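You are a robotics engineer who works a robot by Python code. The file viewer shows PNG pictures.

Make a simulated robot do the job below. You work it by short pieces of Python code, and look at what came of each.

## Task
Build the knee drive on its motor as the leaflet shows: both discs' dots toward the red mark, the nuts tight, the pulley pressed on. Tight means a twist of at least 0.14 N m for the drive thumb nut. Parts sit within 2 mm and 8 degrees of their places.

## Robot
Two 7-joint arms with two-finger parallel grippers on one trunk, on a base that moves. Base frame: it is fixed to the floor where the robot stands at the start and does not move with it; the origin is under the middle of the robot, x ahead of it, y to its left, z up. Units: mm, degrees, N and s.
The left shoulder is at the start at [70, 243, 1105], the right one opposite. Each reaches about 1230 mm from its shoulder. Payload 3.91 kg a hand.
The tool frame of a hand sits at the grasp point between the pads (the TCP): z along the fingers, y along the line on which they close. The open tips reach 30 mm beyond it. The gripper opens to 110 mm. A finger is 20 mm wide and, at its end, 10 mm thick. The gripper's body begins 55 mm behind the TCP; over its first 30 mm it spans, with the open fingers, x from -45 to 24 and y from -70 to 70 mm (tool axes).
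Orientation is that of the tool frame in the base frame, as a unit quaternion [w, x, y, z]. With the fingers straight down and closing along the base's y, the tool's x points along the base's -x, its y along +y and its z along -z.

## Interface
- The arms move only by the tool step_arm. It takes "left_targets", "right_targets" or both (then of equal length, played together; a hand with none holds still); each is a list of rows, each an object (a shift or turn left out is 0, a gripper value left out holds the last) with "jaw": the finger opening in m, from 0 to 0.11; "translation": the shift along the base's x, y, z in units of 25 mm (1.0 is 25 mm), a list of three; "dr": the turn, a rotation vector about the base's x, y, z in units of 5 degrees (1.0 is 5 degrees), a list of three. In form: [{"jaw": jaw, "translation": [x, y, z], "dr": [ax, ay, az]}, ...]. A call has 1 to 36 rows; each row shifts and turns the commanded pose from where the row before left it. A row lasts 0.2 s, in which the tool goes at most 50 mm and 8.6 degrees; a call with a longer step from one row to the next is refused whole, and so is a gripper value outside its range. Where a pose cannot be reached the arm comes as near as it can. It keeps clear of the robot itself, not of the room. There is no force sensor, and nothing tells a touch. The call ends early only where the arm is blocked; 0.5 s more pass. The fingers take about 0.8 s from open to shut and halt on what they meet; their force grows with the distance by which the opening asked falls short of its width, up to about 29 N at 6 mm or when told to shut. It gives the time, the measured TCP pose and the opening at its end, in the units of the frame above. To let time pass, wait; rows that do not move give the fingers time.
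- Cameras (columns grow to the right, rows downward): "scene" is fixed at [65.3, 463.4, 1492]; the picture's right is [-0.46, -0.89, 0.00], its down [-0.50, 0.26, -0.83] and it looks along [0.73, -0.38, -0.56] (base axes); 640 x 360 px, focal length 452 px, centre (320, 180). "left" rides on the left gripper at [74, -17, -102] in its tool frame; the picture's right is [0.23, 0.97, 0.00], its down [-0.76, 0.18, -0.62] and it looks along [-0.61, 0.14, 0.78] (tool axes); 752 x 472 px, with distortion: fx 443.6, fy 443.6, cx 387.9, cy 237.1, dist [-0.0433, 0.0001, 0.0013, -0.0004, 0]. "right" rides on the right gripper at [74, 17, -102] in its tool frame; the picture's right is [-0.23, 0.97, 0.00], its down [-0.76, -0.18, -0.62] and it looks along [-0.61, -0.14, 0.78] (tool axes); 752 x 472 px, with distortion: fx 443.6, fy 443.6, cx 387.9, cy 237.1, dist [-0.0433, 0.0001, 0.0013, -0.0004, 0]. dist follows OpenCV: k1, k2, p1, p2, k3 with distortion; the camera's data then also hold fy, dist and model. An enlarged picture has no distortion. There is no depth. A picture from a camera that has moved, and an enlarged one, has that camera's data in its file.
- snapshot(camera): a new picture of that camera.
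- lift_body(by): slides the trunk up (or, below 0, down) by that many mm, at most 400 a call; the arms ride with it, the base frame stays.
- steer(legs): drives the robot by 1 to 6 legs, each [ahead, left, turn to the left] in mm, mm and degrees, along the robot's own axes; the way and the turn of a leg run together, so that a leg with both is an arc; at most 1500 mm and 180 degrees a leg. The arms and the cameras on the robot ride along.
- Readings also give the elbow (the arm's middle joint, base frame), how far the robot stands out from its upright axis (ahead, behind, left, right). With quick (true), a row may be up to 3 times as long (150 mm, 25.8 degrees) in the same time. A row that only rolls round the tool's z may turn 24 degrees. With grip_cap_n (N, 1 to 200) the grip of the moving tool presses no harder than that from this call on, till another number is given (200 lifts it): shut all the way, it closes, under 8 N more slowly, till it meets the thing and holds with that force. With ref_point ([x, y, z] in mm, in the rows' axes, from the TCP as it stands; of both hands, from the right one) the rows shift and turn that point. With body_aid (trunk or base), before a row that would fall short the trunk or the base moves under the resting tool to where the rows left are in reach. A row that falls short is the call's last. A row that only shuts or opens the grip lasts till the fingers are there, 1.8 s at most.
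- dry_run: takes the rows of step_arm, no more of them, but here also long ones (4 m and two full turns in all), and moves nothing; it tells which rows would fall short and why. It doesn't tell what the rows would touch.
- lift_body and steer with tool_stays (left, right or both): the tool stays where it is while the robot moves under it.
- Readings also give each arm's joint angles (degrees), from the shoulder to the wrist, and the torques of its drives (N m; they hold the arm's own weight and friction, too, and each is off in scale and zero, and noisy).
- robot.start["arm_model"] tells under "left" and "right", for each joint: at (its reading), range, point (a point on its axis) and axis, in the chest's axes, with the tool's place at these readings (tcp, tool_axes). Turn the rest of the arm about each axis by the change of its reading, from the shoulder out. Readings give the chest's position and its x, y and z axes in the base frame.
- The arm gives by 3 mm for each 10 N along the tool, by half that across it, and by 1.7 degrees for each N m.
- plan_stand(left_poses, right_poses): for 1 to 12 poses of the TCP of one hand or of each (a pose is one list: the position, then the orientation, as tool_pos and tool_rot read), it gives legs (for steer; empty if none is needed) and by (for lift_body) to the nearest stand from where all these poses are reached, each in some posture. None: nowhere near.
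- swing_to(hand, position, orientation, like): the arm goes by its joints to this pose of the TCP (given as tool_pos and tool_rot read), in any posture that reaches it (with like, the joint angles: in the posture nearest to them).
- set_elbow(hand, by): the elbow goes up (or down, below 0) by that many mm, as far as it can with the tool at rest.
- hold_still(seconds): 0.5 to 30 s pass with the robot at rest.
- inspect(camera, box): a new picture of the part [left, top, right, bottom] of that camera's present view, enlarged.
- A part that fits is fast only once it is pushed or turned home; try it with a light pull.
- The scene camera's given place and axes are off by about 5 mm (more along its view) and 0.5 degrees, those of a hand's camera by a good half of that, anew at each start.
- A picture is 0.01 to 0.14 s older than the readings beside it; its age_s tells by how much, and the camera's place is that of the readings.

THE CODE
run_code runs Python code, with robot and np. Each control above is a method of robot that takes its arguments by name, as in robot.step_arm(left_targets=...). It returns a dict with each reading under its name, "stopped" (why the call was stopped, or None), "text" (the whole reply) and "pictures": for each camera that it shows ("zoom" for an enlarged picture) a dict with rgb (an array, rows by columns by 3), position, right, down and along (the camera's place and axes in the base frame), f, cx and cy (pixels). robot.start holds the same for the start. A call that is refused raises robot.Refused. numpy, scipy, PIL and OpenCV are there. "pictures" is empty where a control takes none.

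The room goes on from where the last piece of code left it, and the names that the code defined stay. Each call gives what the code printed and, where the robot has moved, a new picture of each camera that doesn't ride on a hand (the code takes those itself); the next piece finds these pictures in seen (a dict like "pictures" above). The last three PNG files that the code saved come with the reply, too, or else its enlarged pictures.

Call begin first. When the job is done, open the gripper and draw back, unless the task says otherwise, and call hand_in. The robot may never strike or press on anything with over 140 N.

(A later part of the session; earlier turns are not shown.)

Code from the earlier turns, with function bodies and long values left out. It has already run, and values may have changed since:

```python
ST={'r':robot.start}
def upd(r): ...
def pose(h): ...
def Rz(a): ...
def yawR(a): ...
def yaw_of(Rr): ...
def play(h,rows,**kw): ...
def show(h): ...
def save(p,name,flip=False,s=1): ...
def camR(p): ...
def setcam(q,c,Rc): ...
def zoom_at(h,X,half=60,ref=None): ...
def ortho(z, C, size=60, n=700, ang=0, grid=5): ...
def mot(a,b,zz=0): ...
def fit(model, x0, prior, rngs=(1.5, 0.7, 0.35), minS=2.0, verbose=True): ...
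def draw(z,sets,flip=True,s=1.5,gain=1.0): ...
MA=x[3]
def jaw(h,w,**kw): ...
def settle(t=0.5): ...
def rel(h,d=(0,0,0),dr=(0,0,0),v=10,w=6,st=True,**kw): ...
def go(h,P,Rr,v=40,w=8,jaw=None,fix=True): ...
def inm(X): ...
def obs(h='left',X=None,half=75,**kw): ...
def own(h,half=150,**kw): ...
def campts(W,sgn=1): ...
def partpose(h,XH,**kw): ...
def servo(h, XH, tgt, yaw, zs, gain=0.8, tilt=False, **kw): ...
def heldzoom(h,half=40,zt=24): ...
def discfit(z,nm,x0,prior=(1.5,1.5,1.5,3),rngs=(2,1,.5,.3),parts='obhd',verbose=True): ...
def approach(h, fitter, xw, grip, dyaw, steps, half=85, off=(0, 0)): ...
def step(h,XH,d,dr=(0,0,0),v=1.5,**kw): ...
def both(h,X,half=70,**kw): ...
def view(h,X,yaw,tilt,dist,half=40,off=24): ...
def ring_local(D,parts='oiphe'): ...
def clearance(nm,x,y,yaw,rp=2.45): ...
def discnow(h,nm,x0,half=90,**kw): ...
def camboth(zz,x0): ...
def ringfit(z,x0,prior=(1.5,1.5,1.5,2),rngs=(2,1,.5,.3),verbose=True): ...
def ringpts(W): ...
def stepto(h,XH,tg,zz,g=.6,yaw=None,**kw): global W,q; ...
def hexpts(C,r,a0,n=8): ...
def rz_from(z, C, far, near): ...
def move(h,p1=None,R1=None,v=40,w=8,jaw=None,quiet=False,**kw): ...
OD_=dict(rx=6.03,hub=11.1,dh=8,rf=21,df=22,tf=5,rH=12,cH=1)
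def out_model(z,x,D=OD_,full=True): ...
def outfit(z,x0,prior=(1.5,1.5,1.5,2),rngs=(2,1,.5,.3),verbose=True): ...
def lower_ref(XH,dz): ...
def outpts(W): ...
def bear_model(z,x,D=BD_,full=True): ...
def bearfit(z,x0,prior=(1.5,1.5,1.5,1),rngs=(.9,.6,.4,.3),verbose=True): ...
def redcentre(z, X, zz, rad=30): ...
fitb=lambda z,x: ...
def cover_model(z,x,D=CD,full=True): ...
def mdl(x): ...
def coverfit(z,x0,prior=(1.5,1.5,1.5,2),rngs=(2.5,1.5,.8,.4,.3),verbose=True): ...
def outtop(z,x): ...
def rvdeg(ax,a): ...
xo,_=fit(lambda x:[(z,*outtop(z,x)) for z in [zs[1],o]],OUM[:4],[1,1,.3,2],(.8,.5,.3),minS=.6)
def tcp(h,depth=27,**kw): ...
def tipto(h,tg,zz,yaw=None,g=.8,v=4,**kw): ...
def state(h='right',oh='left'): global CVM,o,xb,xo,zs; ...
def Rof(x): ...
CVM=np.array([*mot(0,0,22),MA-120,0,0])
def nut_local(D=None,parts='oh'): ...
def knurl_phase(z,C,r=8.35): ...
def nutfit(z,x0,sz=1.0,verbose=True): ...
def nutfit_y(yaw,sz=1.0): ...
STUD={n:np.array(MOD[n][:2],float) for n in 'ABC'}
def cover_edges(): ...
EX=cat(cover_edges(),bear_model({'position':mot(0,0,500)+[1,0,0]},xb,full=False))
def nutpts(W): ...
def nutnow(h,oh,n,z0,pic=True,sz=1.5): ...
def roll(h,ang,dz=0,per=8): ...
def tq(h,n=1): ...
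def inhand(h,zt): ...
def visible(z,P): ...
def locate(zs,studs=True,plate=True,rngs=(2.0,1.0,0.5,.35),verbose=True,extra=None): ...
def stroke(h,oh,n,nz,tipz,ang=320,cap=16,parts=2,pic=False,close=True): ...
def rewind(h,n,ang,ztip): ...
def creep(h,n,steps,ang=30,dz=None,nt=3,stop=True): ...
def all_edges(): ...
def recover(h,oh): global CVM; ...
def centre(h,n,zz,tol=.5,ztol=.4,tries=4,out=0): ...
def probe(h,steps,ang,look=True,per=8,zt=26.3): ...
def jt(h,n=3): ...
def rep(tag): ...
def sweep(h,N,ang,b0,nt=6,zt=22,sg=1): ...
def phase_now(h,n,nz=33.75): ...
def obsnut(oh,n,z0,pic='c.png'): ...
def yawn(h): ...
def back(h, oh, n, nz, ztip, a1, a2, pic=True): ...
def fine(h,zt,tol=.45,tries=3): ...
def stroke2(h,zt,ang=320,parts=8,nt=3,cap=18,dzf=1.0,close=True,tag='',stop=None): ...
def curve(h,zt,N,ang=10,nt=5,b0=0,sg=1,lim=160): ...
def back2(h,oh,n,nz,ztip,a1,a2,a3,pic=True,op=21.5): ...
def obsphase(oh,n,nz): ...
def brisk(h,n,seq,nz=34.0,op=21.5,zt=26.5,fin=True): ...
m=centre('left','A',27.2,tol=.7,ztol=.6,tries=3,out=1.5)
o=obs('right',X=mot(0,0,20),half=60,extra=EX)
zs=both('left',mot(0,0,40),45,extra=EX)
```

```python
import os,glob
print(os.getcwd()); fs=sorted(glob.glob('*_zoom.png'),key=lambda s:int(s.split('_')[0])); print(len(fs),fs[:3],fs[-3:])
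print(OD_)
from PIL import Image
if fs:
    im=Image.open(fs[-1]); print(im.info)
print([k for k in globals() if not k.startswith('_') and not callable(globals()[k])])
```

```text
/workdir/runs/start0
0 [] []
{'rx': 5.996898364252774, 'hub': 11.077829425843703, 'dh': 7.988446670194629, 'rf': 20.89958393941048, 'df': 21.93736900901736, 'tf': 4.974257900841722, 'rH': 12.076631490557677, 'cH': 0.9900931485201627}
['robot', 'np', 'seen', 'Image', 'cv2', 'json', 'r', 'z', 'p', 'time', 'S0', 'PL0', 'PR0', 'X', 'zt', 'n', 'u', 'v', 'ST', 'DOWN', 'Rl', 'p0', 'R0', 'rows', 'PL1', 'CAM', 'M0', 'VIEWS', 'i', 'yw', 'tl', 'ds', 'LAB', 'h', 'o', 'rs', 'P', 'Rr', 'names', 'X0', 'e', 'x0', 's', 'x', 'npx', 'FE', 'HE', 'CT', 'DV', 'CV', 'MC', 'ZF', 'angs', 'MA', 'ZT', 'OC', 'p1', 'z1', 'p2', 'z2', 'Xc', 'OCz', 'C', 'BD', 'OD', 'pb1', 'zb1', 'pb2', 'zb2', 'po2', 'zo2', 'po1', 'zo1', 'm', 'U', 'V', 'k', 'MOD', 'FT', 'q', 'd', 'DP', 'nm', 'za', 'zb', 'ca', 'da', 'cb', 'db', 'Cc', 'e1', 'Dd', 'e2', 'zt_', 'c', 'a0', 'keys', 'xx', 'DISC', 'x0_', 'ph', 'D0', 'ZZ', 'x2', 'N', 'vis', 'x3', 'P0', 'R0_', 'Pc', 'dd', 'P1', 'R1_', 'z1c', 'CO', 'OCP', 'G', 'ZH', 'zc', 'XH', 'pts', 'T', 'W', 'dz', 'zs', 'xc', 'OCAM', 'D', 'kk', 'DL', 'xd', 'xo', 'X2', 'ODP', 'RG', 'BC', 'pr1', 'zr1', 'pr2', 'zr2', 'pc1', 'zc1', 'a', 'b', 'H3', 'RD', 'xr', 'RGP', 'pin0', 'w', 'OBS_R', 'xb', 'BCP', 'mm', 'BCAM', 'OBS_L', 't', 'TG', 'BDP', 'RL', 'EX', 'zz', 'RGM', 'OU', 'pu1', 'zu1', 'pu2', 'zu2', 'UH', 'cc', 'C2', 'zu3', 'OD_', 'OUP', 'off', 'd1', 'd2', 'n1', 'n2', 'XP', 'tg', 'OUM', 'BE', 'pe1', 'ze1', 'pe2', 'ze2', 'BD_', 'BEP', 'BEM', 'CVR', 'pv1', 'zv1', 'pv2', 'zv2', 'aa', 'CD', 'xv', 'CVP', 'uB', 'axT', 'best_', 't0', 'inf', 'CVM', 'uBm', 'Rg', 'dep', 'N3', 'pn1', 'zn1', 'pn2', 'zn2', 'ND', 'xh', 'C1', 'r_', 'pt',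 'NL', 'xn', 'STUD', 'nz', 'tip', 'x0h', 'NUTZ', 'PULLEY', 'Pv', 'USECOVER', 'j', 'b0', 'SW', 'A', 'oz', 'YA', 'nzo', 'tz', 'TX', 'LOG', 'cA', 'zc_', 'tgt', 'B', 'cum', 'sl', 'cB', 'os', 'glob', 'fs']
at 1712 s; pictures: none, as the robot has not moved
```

```python
for k in ['DISC','DP','RD','RG','OU','UH','OD','BD','OUM','OUP','RGM','OCAM','BCAM','ODP','BDP','D0','Dd','pin0','XP','H3','CD','BD_','CO','TG']:
    v=globals()[k]; s_=repr(v); print(k,':',s_[:600])
fns=[k for k in globals() if callable(globals()[k]) and not k.startswith('_') and getattr(globals()[k],'__module__','') in (None,'__main__','builtins',globals().get('__name__'))]
print(fns)
```

```text
DISC : {'blue': {'Rm': 23.290697925076145, 'e': 1.5293918669949838, 'k2': -0.17603988812558988, 'k3': -0.050374121179833455, 'rb': 7.953917454747497, 'rh': 4.345885375027944, 'Rh': 14.500000000000002, 'rd': 2.635102083262864, 'Rd': 17.007801920094597, 'ph': 8.183061613163096}, 'orange': {'Rm': 23.296924872016277, 'e': 1.5301296454619127, 'k2': -0.18528807728760946, 'k3': -0.047008298961333454, 'rb': 7.931301273576384, 'rh': 4.33071889942753, 'Rh': 14.5, 'rd': 2.617289749430074, 'Rd': 17.00811749009928, 'ph': -8.17345536651143}}
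DP : {'Rm': 22.3, 'e': 1.4, 'k2': -0.2, 'k3': 0, 'rb': 7.8, 'rh': 4.2, 'Rh': 14, 'rd': 2.5, 'Rd': 16.5}
RD : {'ro': 30.958708889014996, 'ri': 26.60464069804793, 'Rp': 26.019963547661863, 'rp': 1.6196235788277793, 'rh': 2.8252792858528535, 're': 6.4733208276963214}
RG : array([700., 478., 866.])
OU : array([690., 238., 875.])
UH : [array([679.41, 240.05,   6.53,  -2.37]), array([679.65, 240.59,   6.05,  15.17])]
OD : array([708.,   3., 859.])
BD : array([822., -44., 859.])
OUM : array([766.48, 131.68, 937.47, -12.85,  -0.08,   0.21])
OUP : array([679.65, 240.58, 892.52,  16.9 ])
RGM : array([766.02, 132.07, 911.66,  16.77])
OCAM : array([ 0.09, -1.81,  7.79])
BCAM : array([-0.25,  1.58, 15.87])
ODP : array([766.97, 130.84, 902.45,  17.1 ])
BDP : array([765.87, 133.24, 910.65,  17.27])
D0 : {'Rm': 23, 'e': 1.4, 'k2': -0.2, 'k3': 0, 'rb': 7.95, 'rh': 4.35, 'Rh': 14.5, 'rd': 2.6, 'Rd': 17, 'ph': -8.2}
Dd : array([690.73,   4.78, 858.66])
pin0 : array([706.65, 497.41, 867.81])
XP : array([  0.43,   0.  , -52.27, -29.84,   0.15,  -0.34])
H3 : array([[1107.3 ,   21.64,  858.61],
       [1098.26,  -39.11,  858.31],
       [1050.16,   -0.84,  858.42]])
CD : {'ro': 31.03489985029056, 'rh': 2.776019092343412, 're': 6.560837336606092, 'rB': 24.98697882986069, 'rI': 18.76136507272765, 'hB': 8.017947947205078, 't': 4.932229408818393}
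BD_ : {'ro': 18.47, 'r2': 16.70717962376916, 'r1': 14.191468631910862, 'ri': 12.411972228606977, 'h': 6.98750598368623}
CO : (array([[ 9.15,  0.  ,  0.  ],
       [ 9.11,  0.8 ,  0.  ],
       [ 8.98,  1.59,  0.  ],
       [ 8.78,  2.36,  0.  ],
       [ 8.49,  3.11,  0.  ],
       [ 8.13,  3.82,  0.  ],
       [ 7.69,  4.5 ,  0.  ],
       [ 7.19,  5.12,  0.  ],
       [ 6.62,  5.69,  0.  ],
       [ 6.  ,  6.19,  0.  ],
       [ 5.33,  6.63,  0.  ],
       [ 4.61,  6.99,  0.  ],
       [ 3.86,  7.28,  0.  ],
       [ 3.09,  7.48,  0.  ],
       [ 2.3 ,  7.61,  0.  ],
       [ 1.5 ,  7.65,  0.  ],
       [ 0.7 ,  7.61,  0.  ],
       [-0.09,  7.48,  0.  ],
       [-0.86,  7.28,  0.  ],
       [-1.61,  6.99,  0.  ],
TG : (-0.1, 0)
['save', 'ray', 'onz', 'proj', 'tri', 'upd', 'q2R', 'R2q', 'pose', 'Rz', 'yawR', 'yaw_of', 'rows_to', 'play', 'show', 'move', 'snap', 'zoom', 'zoomf', 'lookpose', 'zoom_at', 'view', 'unf', 'camR', 'pin', 'res', 'res2', 'setcam', 'cor', 'toolof', 'ortho', 'mot', 'u1', 'f', 'circ', 'seg', 'cat', 'imf', 'edges', 'fit', 'draw', 'res3', 'jaw', 'tipview', 'tipmodel', 'motor_edges', 'shifted', 'locate', 'disc_prof', 'disc_local', 'place', 'mdl', 'where', 'cam_local', 'settle', 'rel', 'best', 'go', 'near_arc', 'canon', 'held_to_world', 'inm', 'camfit', 'obs', 'own', 'campts', 'partpose', 'servo', 'heldzoom', 'discfit', 'approach', 'step', 'both', 'ring_local', 'clearance', 'tcp', 'discnow', 'camboth', 'ringfit', 'ringpts', 'stepto', 'hexpts', 'rz_from', 'out_model', 'outfit', 'lower_ref', 'outpts', 'bear_model', 'bearfit', 'redcentre', 'fitb', 'cover_model', 'coverfit', 'outtop', 'rvdeg', 'tipto', 'state', 'Rof', 'nut_local', 'knurl_phase', 'ff', 'nutfit', 'nutfit_y', 'cover_edges', 'nutpts', 'nutnow', 'roll', 'tq', 'centre', 'inhand', 'rewind', 'stroke',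 'visible', 'all_edges', 'creep', 'probe', 'recover', 'jt', 'rep', 'sweep', 'phase_now', 'obsnut', 'yawn', 'back', 'fine', 'stroke2', 'curve', 'back2', 'obsphase', 'brisk']
at 1712 s; pictures: none, as the robot has not moved
```

```python
def hexnow(h,oh=None,pic=None):
    global xo
    zs=both(h,mot(0,0,40),45,extra=EX,verbose=False); Z=[zs[1]]
    if oh:
        o=obs(oh,X=mot(0,0,20),half=60,extra=EX,verbose=False); oz=zoom_at(oh,mot(0,0,38),30); setcam(oz,o['position'],camR(o)); Z=[oz] if h is None else [zs[1],oz]
    b=None
    for dy in (-8,-4,0,4,8):
        x,i=fit(lambda x:[(z,*hexpts(x[:3],OD_['rx'],x[3],10)) for z in Z],[*xo[:3],xo[3]+dy],[.7,.7,.2,5],(.7,.4,.25),minS=.5,verbose=False)
        if b is None or i['inl']>b[0]: b=(i['inl'],x,i)
    xo=b[1]; print('  hex',inm(xo),'yaw %.2f'%(xo[3]-MA),b[0],b[2]['tot'])
    if pic:
        for z,nm in zip(Z,pic): save(draw(z,[hexpts(xo[:3],OD_['rx'],xo[3],10)[0]],gain=1.4),nm)
    return xo
def twist(h,n,seq,nz=34.0,ztip=30.85,out=0):
    ph,x,z=phase_now(h,n,nz); res=[]
    for (a,k) in seq:
        m=centre(h,n,ztip,tol=.8,ztol=.3,tries=5,out=out)
        if not ztip-.45<m[2]<ztip+.6: print('z off'); continue
        w0=upd(robot.step_arm(**{h+'_targets':[{'jaw':0}]},grip_cap_n=200))[h+'_width']; settle()
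        r=play(h,[{'dr':[0,0,-a/k/5]}]*k,quick=True)
        t0=r[h+'_joint torques'][6]; w=r[h+'_width']
        upd(robot.step_arm(**{h+'_targets':[{'jaw':.021}]})); rel(h,(0,0,6),v=3,st=False); roll(h,a); settle()
        p2,x,z=phase_now(h,n,nz); adv=(ph-p2+2)%12-2; res.append(round(adv,1))
        print('sweep %d/%d adv %.1f tq %.2f w %.1f->%.1f'%(a,k,adv,t0,w0,w)); ph=p2
    return res
xo[3]=MA-37.5
hexnow('left','right',['a.png','b.png'])
m=centre('left','A',37,tol=.6,ztol=1,tries=3)
print(twist('left','A',[(66,3),(66,3),(50,2),(66,3)]))
hexnow('left','right')
```

```text
hex [ 0.22 -0.18 42.98] yaw -37.00 120 120
  centre [-0.12 -0.5  37.71] tilt [-0.36 -0.34] yaw 17.0 tries 2 (148, 208)
  centre [-0.48 -0.59 30.61] tilt [-0.31 -0.21] yaw 16.9 tries 1 (150, 206)
sweep 66/3 adv 2.0 tq 0.03 w 15.7->15.6
  centre [ 0.45 -0.16 31.06] tilt [-0.36 -0.  ] yaw 16.9 tries 2 (137, 203)
sweep 66/3 adv 1.3 tq 0.04 w 15.3->15.4
  centre [-0.18  0.05 30.9 ] tilt [-0.33 -0.24] yaw 16.9 tries 3 (147, 200)
sweep 50/2 adv 1.2 tq 0.10 w 15.4->15.5
  centre [ 0.17  0.54 30.7 ] tilt [-0.2  -0.17] yaw 16.9 tries 3 (138, 199)
sweep 66/3 adv 0.2 tq 0.26 w 15.3->15.3
[np.float64(2.0), np.float64(1.3), np.float64(1.2), np.float64(0.2)]
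  hex [ 0.05  0.15 42.98] yaw -35.72 118 120
at 1751 s; pictures: scene, a.png, b.png
```

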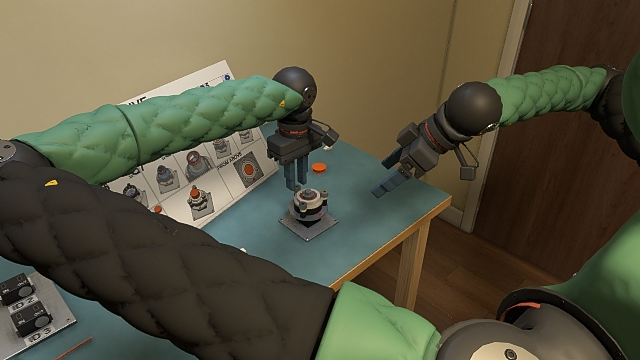

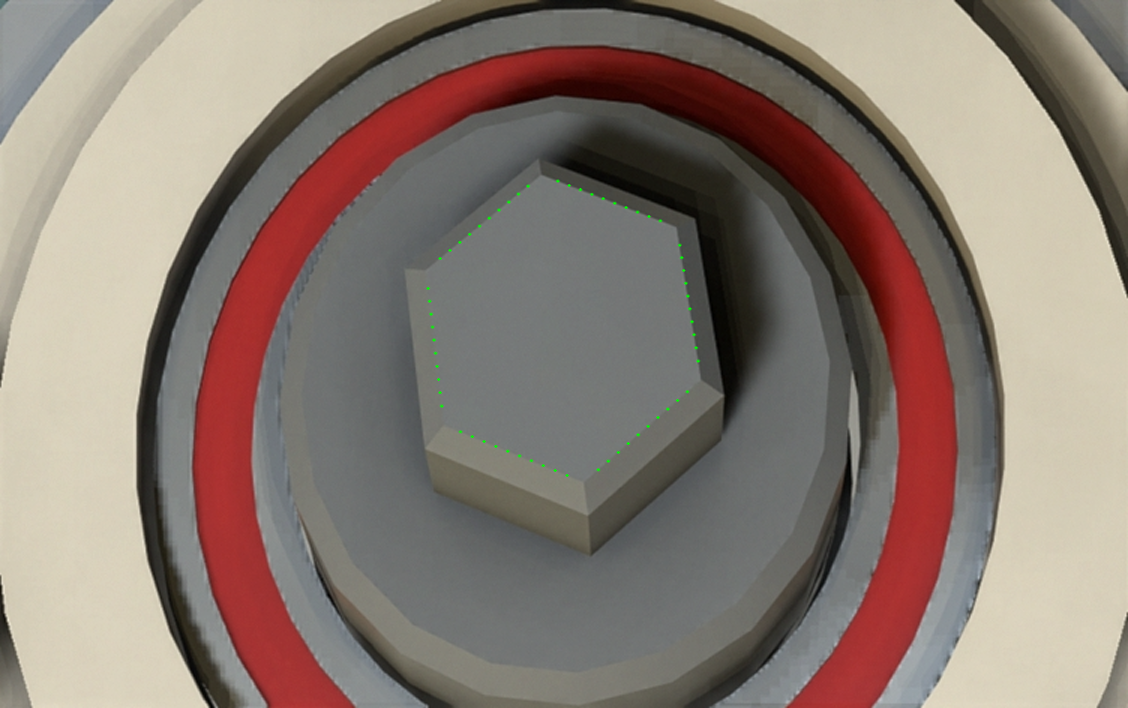

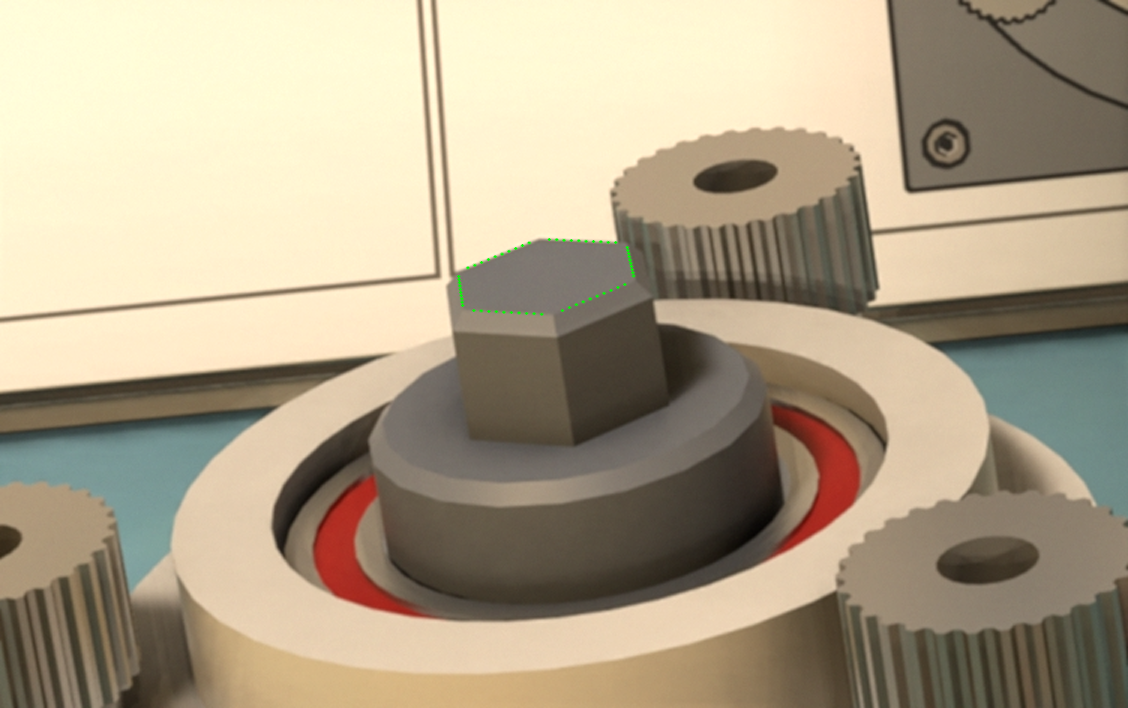

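```python
rel('left',(0,0,25),v=8); roll('left',240); settle(); show('left')
go('left',[*mot(*STUD['C'],0)[:2],980],yawR(MA+240),fix=False)
m=centre('left','C',38,tol=.6,ztol=1,tries=3)
print(twist('left','C',[(66,3),(75,3),(50,2),(66,3)],nz=33.9))
hexnow('left','right')
```

```text
left t 1760.1 [800.6 140.7 985.6] yaw -103.5 zax [-0.002, 0.003, -1.0] w 21.4 J [120.2, 40.4, -118.3, 114.6, -72.4, 74.2, 142.6]
left t 1761.6 [759.1  98.1 980.2] yaw -103.1 zax [0.003, -0.0, -1.0] w 21.4 J [120.5, 37.6, -117.6, 119.2, -73.0, 71.9, 150.3]
  centre [ 0.03  0.37 37.81] tilt [-0.02 -0.17] yaw -102.9 tries 2 (178, 224)
  centre [-0.09 -0.64 31.04] tilt [-0.02 -0.17] yaw -102.9 tries 2 (186, 224)
sweep 66/3 adv 0.2 tq 0.18 w 15.7->15.7
  centre [ 0.25 -0.38 31.18] tilt [-0.42 -0.21] yaw -103.1 tries 5 (180, 211)
sweep 75/3 adv 6.6 tq 0.37 w 15.8->15.6
  centre [ 0.68 -0.19 30.9 ] tilt [-0.32 -0.41] yaw -102.9 tries 3 (174, 210)
sweep 50/2 adv 2.4 tq 0.32 w 15.4->15.4
  centre [-0.64 -0.3  30.95] tilt [-0.43 -0.16] yaw -103.0 tries 1 (179, 217)
sweep 66/3 adv 1.3 tq 0.07 w 15.5->15.3
[np.float64(0.2), np.float64(6.6), np.float64(2.4), np.float64(1.3)]
  hex [ 0.83  0.36 42.96] yaw -36.25 89 120
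at 1802 s; pictures: scene, 4648_zoom.png, 4650_zoom.png, 4652_zoom.png
```

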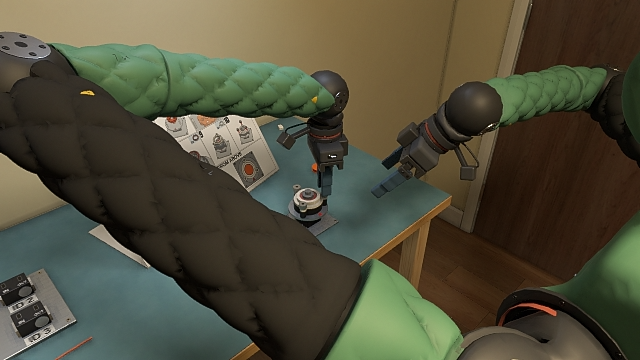

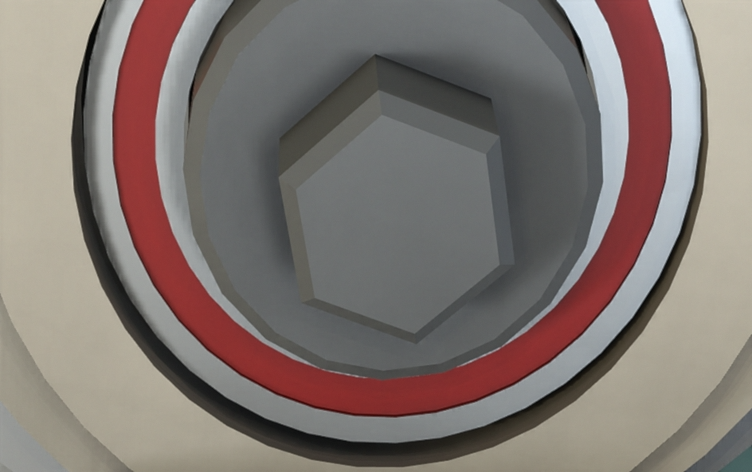

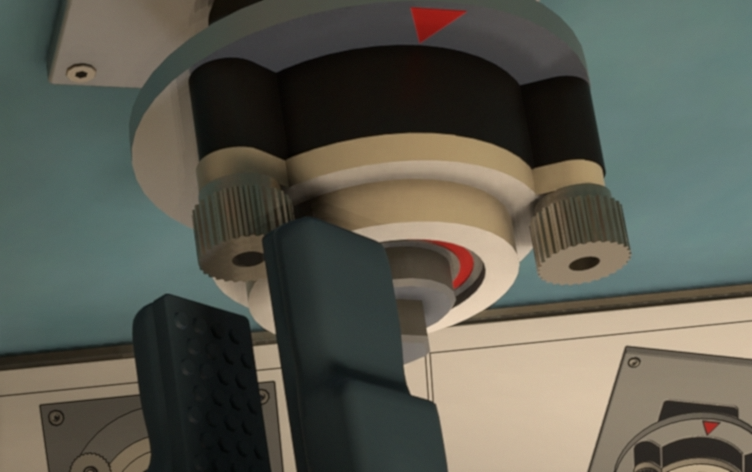

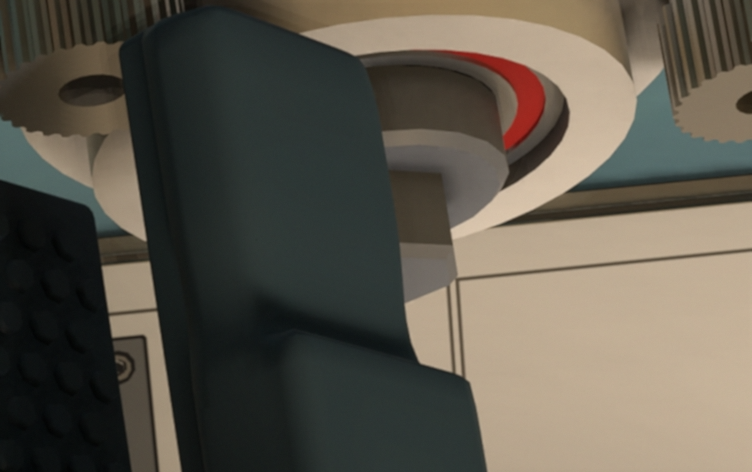

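```python
print(twist('left','C',[(75,3),(100,4),(66,3)],nz=33.9))
rel('left',(0,0,25),v=8)
go('left',[*mot(*STUD['B'],0)[:2],982],yawR(MA+120),fix=False)
m=centre('left','B',38,tol=.6,ztol=1,tries=3)
print(twist('left','B',[(75,3),(66,3),(75,3)],nz=34.0))
hexnow('left','right',['a.png','b.png'])
```

```text
centre [-0.43  0.3  30.7 ] tilt [-0.21 -0.41] yaw -102.9 tries 5 (170, 210)
sweep 75/3 adv 1.4 tq 0.01 w 15.6->15.6
  centre [ 0.3   0.02 30.63] tilt [-0.27 -0.43] yaw -103.3 tries 1 (175, 211)
sweep 100/4 adv 0.2 tq 0.27 w 15.5->15.1
  centre [ 0.08  0.16 30.85] tilt [-0.21 -0.55] yaw -103.1 tries 3 (177, 212)
sweep 66/3 adv 0.9 tq 0.00 w 15.5->15.3
[np.float64(1.4), np.float64(0.2), np.float64(0.9)]
left t 1838.8 [741.3 156.8 982.8] yaw 136.9 zax [-0.004, -0.005, -1.0] w 21.2 J [114.2, 47.2, -109.4, 122.7, -77.1, 80.1, 28.6]
  centre [-0.28 -0.28 38.5 ] tilt [-0.32 -0.55] yaw 137.1 tries 3 (178, 210)
  centre [ 0.23 -0.08 30.89] tilt [-0.34 -0.57] yaw 137.1 tries 2 (168, 208)
sweep 75/3 adv 0.7 tq 0.35 w 15.5->15.6
  centre [-0.02 -0.57 30.72] tilt [-0.34 -0.63] yaw 137.0 tries 2 (165, 207)
sweep 66/3 adv 0.3 tq 0.06 w 15.0->14.9
  centre [ 0.22 -0.42 31.04] tilt [-0.41 -0.58] yaw 137.0 tries 4 (172, 211)
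sweep 75/3 adv 0.2 tq 0.39 w 15.2->15.3
[np.float64(0.7), np.float64(0.3), np.float64(0.2)]
  hex [ 0.61 -0.14 42.98] yaw -36.94 116 120
at 1870 s; pictures: scene, a.png, b.png
```

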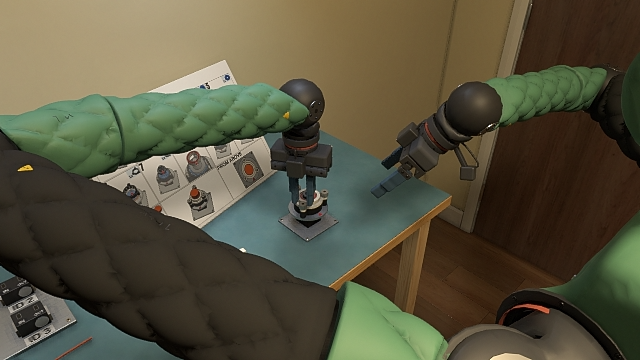

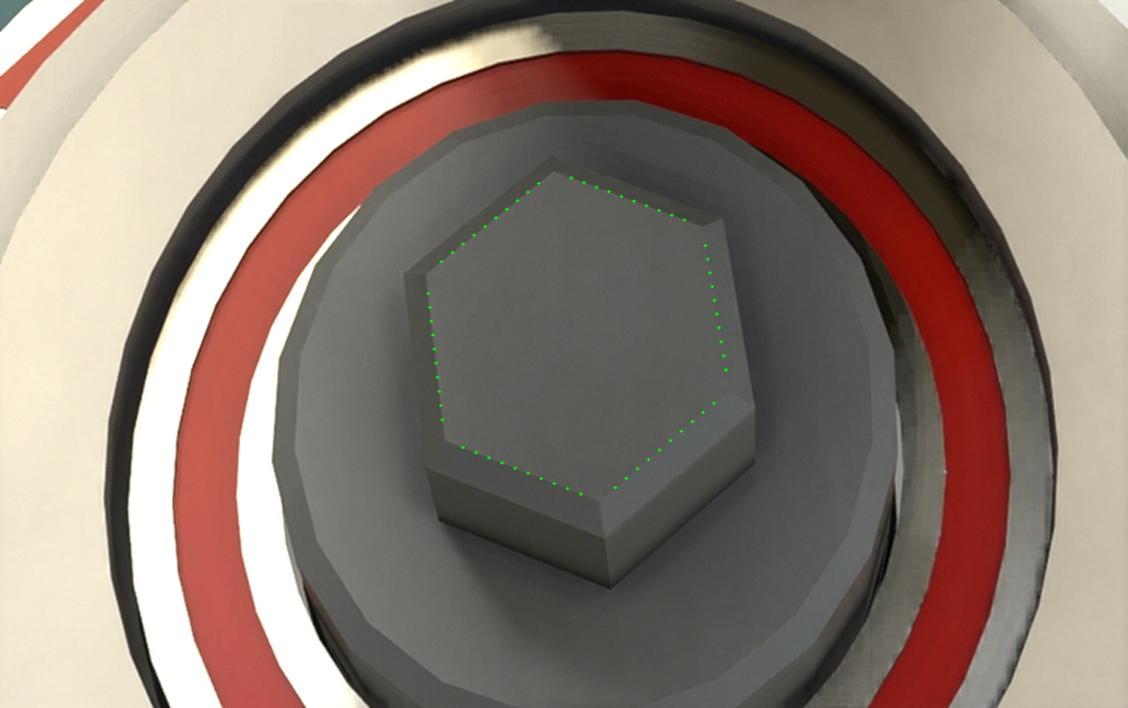

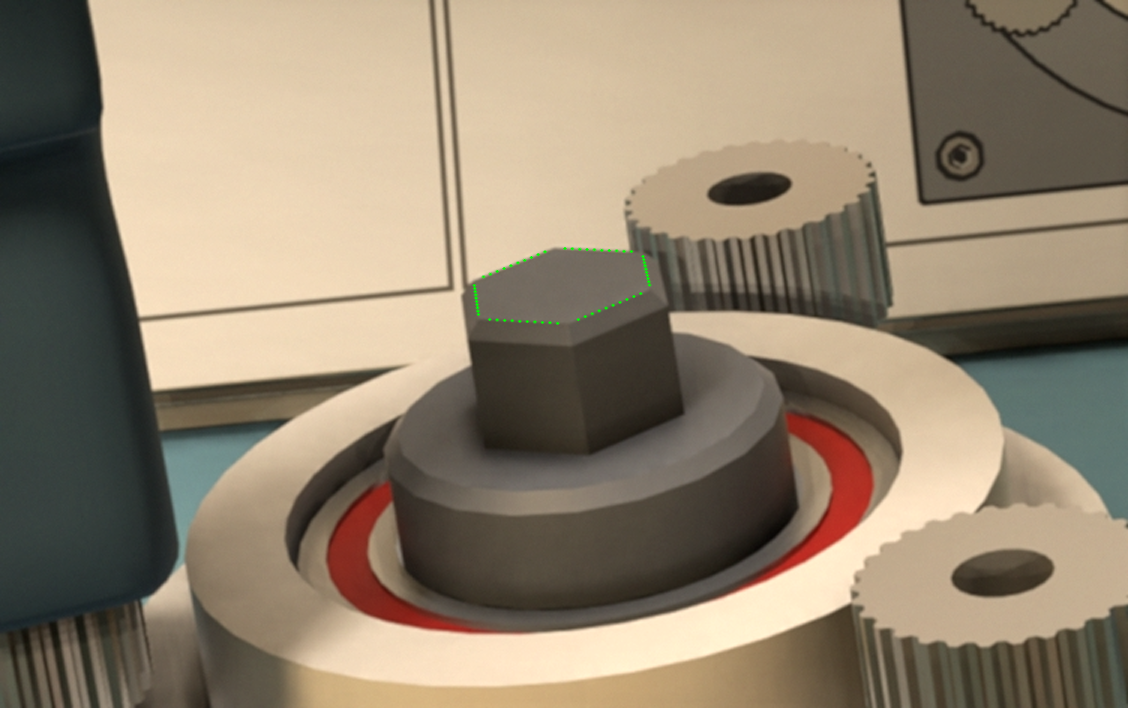

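```python
rel('left',(0,0,22),v=8)
hy=xo[3]+30-90+120  # tool yaw with the pads on two flats
print('tool yaw',hy)
go('left',[*mot(0,0,0)[:2],894.58+56+29.5],yawR(hy),fix=False,jaw=22)
for zz in [52,47]:
    m,q=tipto('left',inm(xo)[:2],zz,yaw=hy-MA,extra=EX)
def hexobs(oh='right',pic=None,show_=True):
    global xo
    o=obs(oh,X=mot(0,0,20),half=60,extra=EX,verbose=False); oz=zoom_at(oh,mot(0,0,40),25); setcam(oz,o['position'],camR(o)); return oz
oz=hexobs(); save(draw(oz,[hexpts(xo[:3],OD_['rx'],xo[3],10)[0]],gain=1.4),'b.png')
zs=both('left',mot(0,0,43),45,extra=EX); save(draw(zs[1],[hexpts(xo[:3],OD_['rx'],xo[3],10)[0]],gain=1.4),'a.png')
```

```text
tool yaw 39.83657701072126
left t 1875.2 [765.4 129.7 979.8] yaw 40.0 zax [0.002, -0.01, -1.0] w 21.4 J [108.7, 44.3, -104.0, 119.3, -79.1, 82.3, -67.2]
   locate [-1.3   0.28 -1.   -0.14  0.27  0.04] 136 243
   locate [-0.64  0.36 -1.02 -0.15  0.23  0.08] 143 246
tip [ 0.65 -0.65 51.77] yaw 22.98
   locate [-0.64  0.35 -1.03 -0.15  0.23  0.08] 141 246
   locate [-0.6  -0.66 -1.08 -0.17  0.26  0.14] 124 234
tip [ 0.08 -0.31 47.08] yaw 23.00
   locate [-0.54 -0.55 -0.91 -0.11  0.24  0.09] 155 276
at 1878 s; pictures: scene, b.png, a.png
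```

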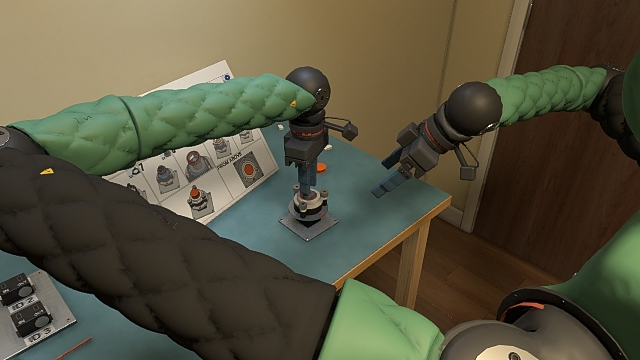

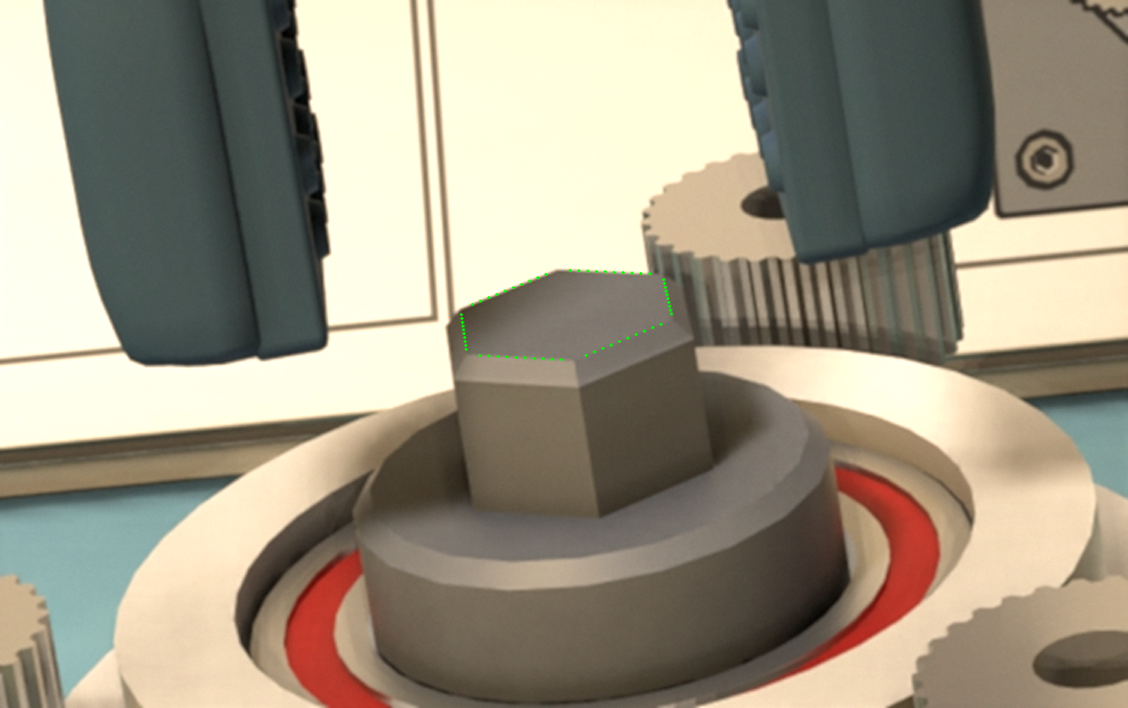

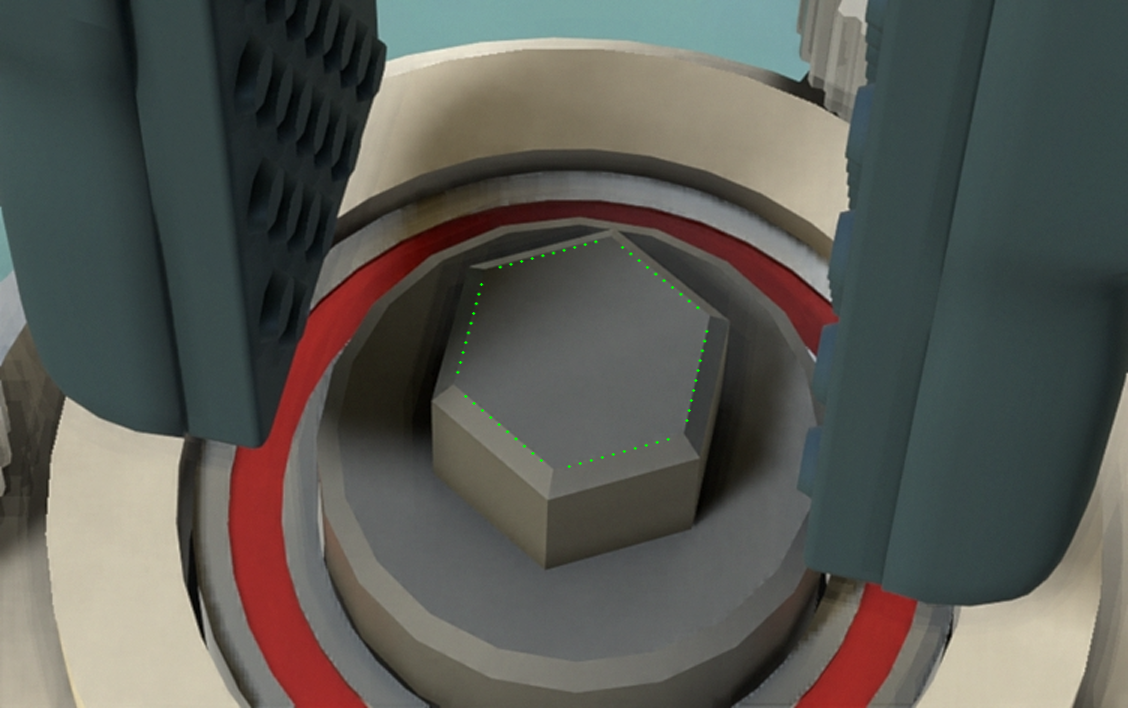

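```python
for zz in [42,37.5]:
    m,q=tipto('left',inm(xo)[:2],zz,yaw=hy-MA,extra=EX,verbose=False)
jaw('left',0,grip_cap_n=4); settle(1)
def hexboth():
    global xo
    oz=hexobs()
    x,i=fit(lambda x:[(oz,*hexpts(x[:3],OD_['rx'],x[3],10))],xo,[.5,.5,.15,5],(.7,.4,.25),minS=.5,verbose=False); xo=x
    print('  hex',inm(xo),'yaw %.2f'%(xo[3]-MA),i['inl'],'| tool yaw equiv %.2f'%(yaw_of(pose('left')[1])-60-MA),'w',ST['r']['left_width'],'tq',ST['r']['left_joint torques'][6]); return oz
oz=hexboth()
for k in range(5):
    roll('left',1.5); settle(); oz=hexboth()
save(draw(oz,[hexpts(xo[:3],OD_['rx'],xo[3],10)[0]],gain=1.4),'b.png')
```

```text
Traceback (most recent call last):
  File "code150", line 2, in <module>
    m,q=tipto('left',inm(xo)[:2],zz,yaw=hy-MA,extra=EX,verbose=False)
        ~~~~~^^^^^^^^^^^^^^^^^^^^^^^^^^^^^^^^^^^^^^^^^^^^^^^^^^^^^^^^
  File "code85", line 8, in tipto
    m,yw,q=tcp(h,29.5,**kw)
           ~~~^^^^^^^^^^^^^
  File "code85", line 6, in tcp
    q=own(h,verbose=False,**kw); P,Rr=toolof(q); tip=P+Rr.apply([0,0,depth]); return inm(tip),yaw_of(Rr)-MA,q
TypeError: own() got multiple values for keyword argument 'verbose'
at 1878 s; pictures: none, as the robot has not moved
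```

```python
for zz in [42,37.5]:
    m,q=tipto('left',inm(xo)[:2],zz,yaw=hy-MA,extra=EX)
jaw('left',0,grip_cap_n=4); settle(1)
def hexboth():
    global xo
    oz=hexobs()
    x,i=fit(lambda x:[(oz,*hexpts(x[:3],OD_['rx'],x[3],10))],xo,[.5,.5,.15,5],(.7,.4,.25),minS=.5,verbose=False); xo=x
    print('  hex',inm(xo),'yaw %.2f'%(xo[3]-MA),i['inl'],'| tool yaw equiv %.2f'%(yaw_of(pose('left')[1])-60-MA),'w',ST['r']['left_width'],'tq',ST['r']['left_joint torques'][6]); return oz
oz=hexboth()
for k in range(5):
    roll('left',1.5); settle(); oz=hexboth()
save(draw(oz,[hexpts(xo[:3],OD_['rx'],xo[3],10)[0]],gain=1.4),'b.png')
```

```text
locate [-0.61 -0.65 -1.08 -0.17  0.26  0.14] 125 233
   locate [-1.58 -0.16 -1.42 -0.23  0.2   0.3 ] 130 227
tip [ 1.47 -0.68 41.46] yaw 23.06
   locate [-1.58 -0.15 -1.42 -0.23  0.2   0.3 ] 130 227
   locate [-1.01 -0.48 -1.29 -0.25  0.27  0.24] 119 225
tip [ 0.17  0.4  37.63] yaw 23.00
left width 11.7
  hex [ 0.61 -0.02 43.03] yaw -36.30 35 | tool yaw equiv -37.15 w 11.8 tq 0.06
  hex [ 0.6   0.02 43.08] yaw -35.17 60 | tool yaw equiv -35.66 w 11.8 tq 0.05
  hex [ 0.5   0.16 43.14] yaw -33.83 59 | tool yaw equiv -34.21 w 11.8 tq 0.12
  hex [ 0.56  0.56 43.21] yaw -32.70 60 | tool yaw equiv -32.62 w 11.8 tq 0.08
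  hex [ 0.39  0.58 43.18] yaw -31.93 59 | tool yaw equiv -31.23 w 11.8 tq 0.1
  hex [ 0.78  0.57 43.23] yaw -30.63 52 | tool yaw equiv -29.49 w 11.8 tq 0.13
at 1888 s; pictures: scene, b.png
```

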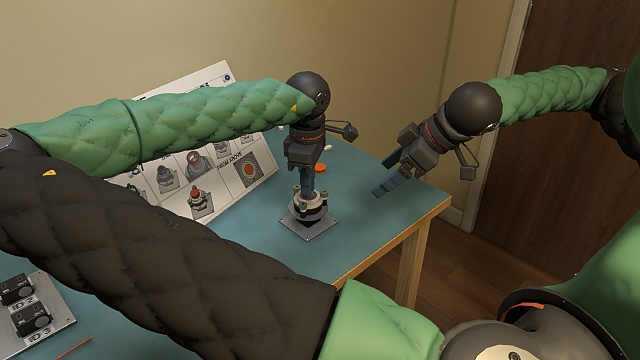

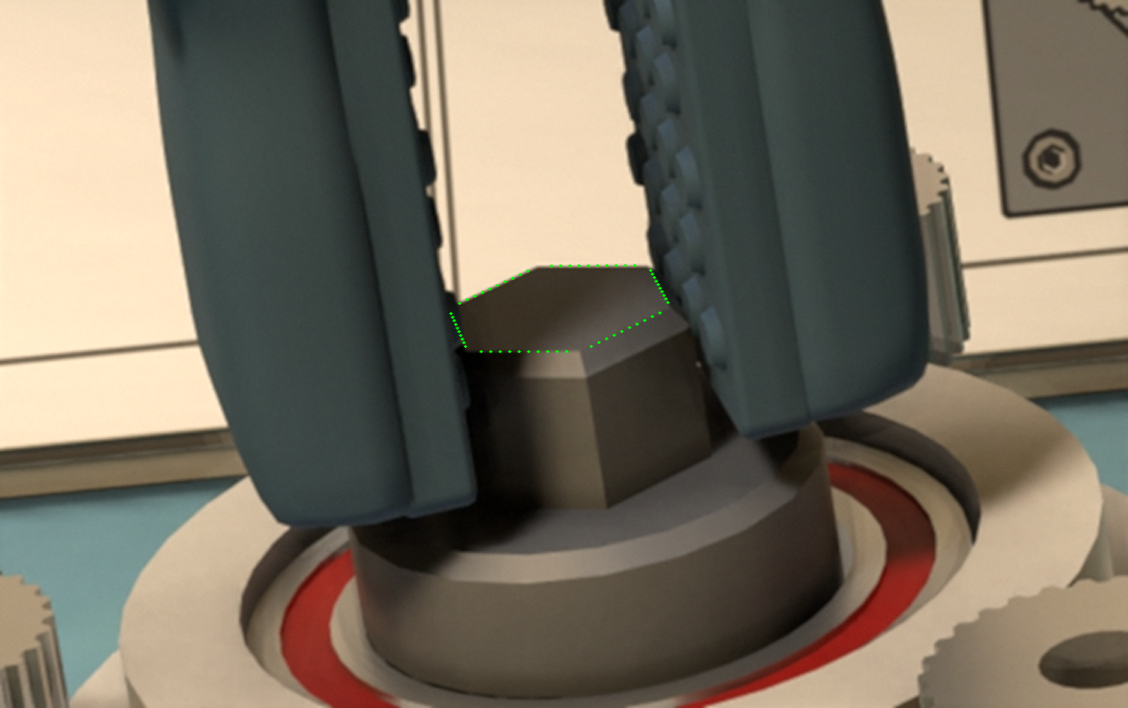

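```python
for k in range(4):
    roll('left',1.5); settle(); oz=hexboth()
save(draw(oz,[hexpts(xo[:3],OD_['rx'],xo[3],10)[0]],gain=1.4),'b.png')
```

```text
hex [ 0.59  0.8  43.24] yaw -29.05 55 | tool yaw equiv -28.10 w 11.8 tq 0.22
  hex [ 1.27  0.52 43.33] yaw -28.66 54 | tool yaw equiv -26.61 w 11.8 tq 0.0
  hex [ 1.46  1.   43.37] yaw -26.90 52 | tool yaw equiv -25.08 w 11.8 tq 0.09
  hex [ 1.56  0.89 43.36] yaw -25.36 47 | tool yaw equiv -23.64 w 11.8 tq 0.02
at 1892 s; pictures: scene, b.png
```

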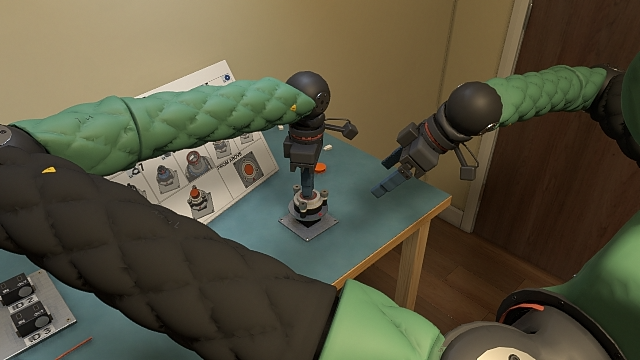

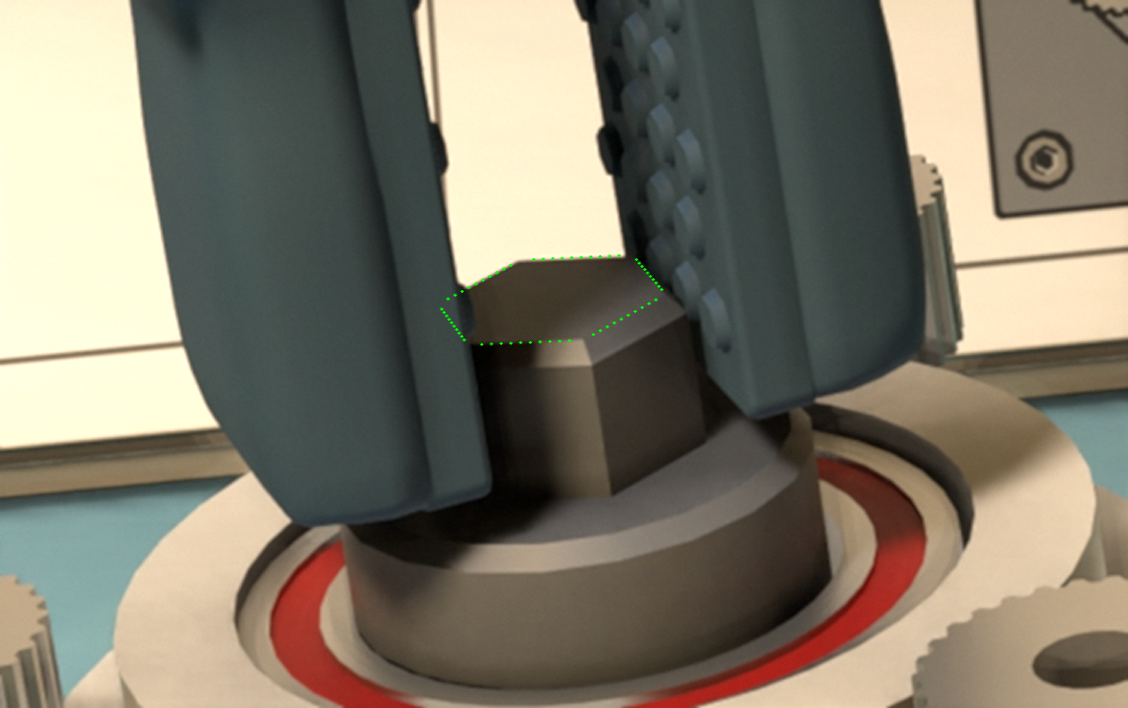

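```python
for a in [-5,-5.5,7.5,-5.5,3.5,-1.5]:
    roll('left',a,per=2); settle(); oz=hexboth()
    m=inm(xo)
    if np.linalg.norm(m[:2])>.6: rel('left',Rz(MA).apply([-.6*m[0],-.6*m[1],0]),v=1); oz=hexboth()
save(draw(oz,[hexpts(xo[:3],OD_['rx'],xo[3],10)[0]],gain=1.4),'b.png')
```

```text
hex [ 0.55  0.34 43.13] yaw -29.68 51 | tool yaw equiv -28.72 w 11.8 tq -0.14
  hex [ 0.46  0.11 43.2 ] yaw -29.86 53 | tool yaw equiv -28.72 w 11.8 tq 0.08
  hex [ 0.61  0.75 43.35] yaw -34.29 59 | tool yaw equiv -34.11 w 11.8 tq -0.02
  hex [ 0.93  0.39 43.38] yaw -34.44 45 | tool yaw equiv -34.11 w 11.8 tq 0.03
  hex [ 0.5  -0.   43.32] yaw -31.55 46 | tool yaw equiv -26.61 w 11.8 tq -0.21
  hex [ 0.13 -0.41 43.3 ] yaw -32.44 46 | tool yaw equiv -31.85 w 11.8 tq 0.09
  hex [ 0.07 -0.05 43.41] yaw -29.28 53 | tool yaw equiv -28.72 w 11.8 tq 0.1
  hex [ 0.05 -0.6  43.44] yaw -30.16 54 | tool yaw equiv -30.10 w 11.8 tq 0.3
  hex [-0.03 -0.65 43.48] yaw -30.34 54 | tool yaw equiv -30.10 w 11.8 tq 0.14
at 1903 s; pictures: scene, b.png
```

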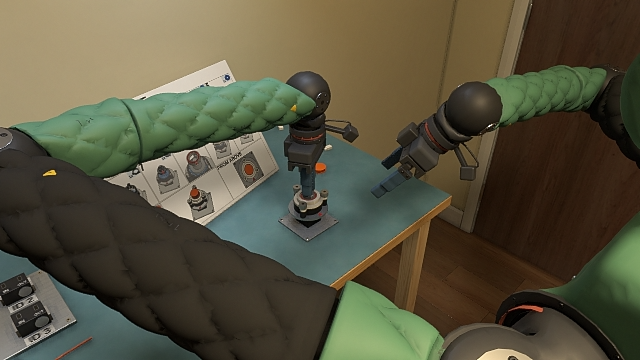

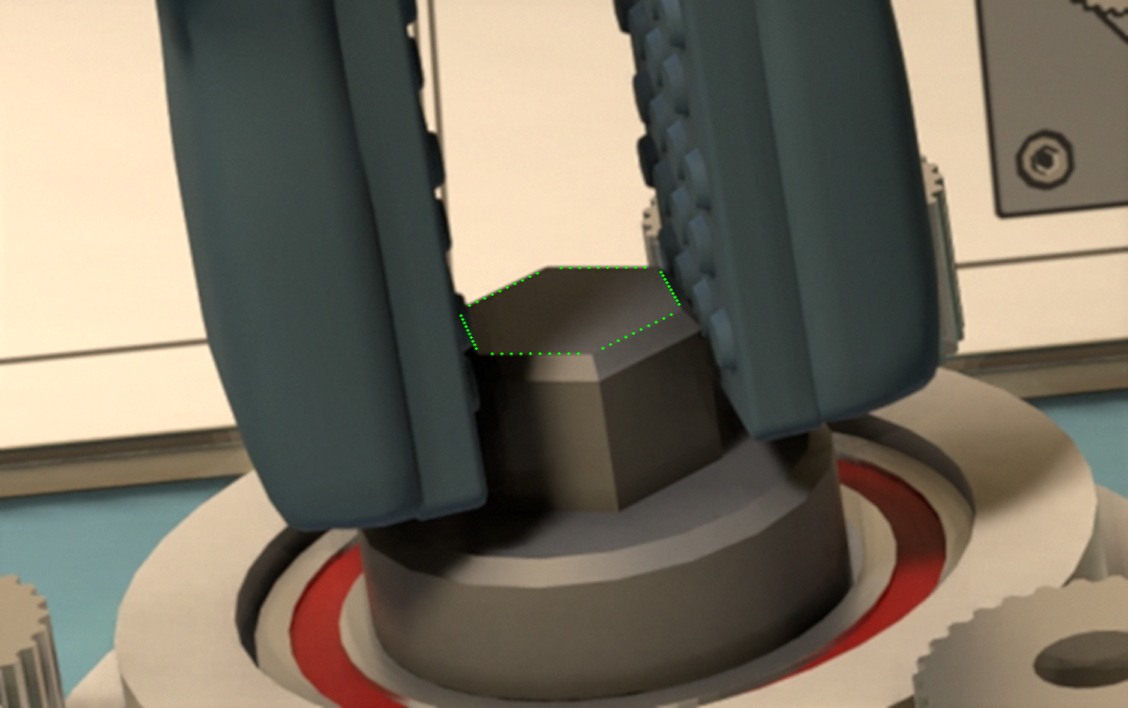

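```python
jaw('left',24,grip_cap_n=200); settle()
rel('left',(0,0,25),v=5)
go('left',[*mot(*STUD['A'],0)[:2],990],yawR(MA),fix=False,jaw=60)
xo[2]=mot(0,0,43)[2]; xo[:2]=mot(0,0,0)[:2]
hexnow('left','right',['a.png','b.png'])
```

```text
left width 23.9
left t 1907.6 [801.1 142.4 988.3] yaw 17.0 zax [-0.002, -0.0, -1.0] w 60.0 J [107.6, 44.0, -102.3, 114.6, -78.9, 84.7, -94.2]
  hex [ 0.36 -0.08 42.95] yaw -30.01 119 120
at 1908 s; pictures: scene, a.png, b.png
```

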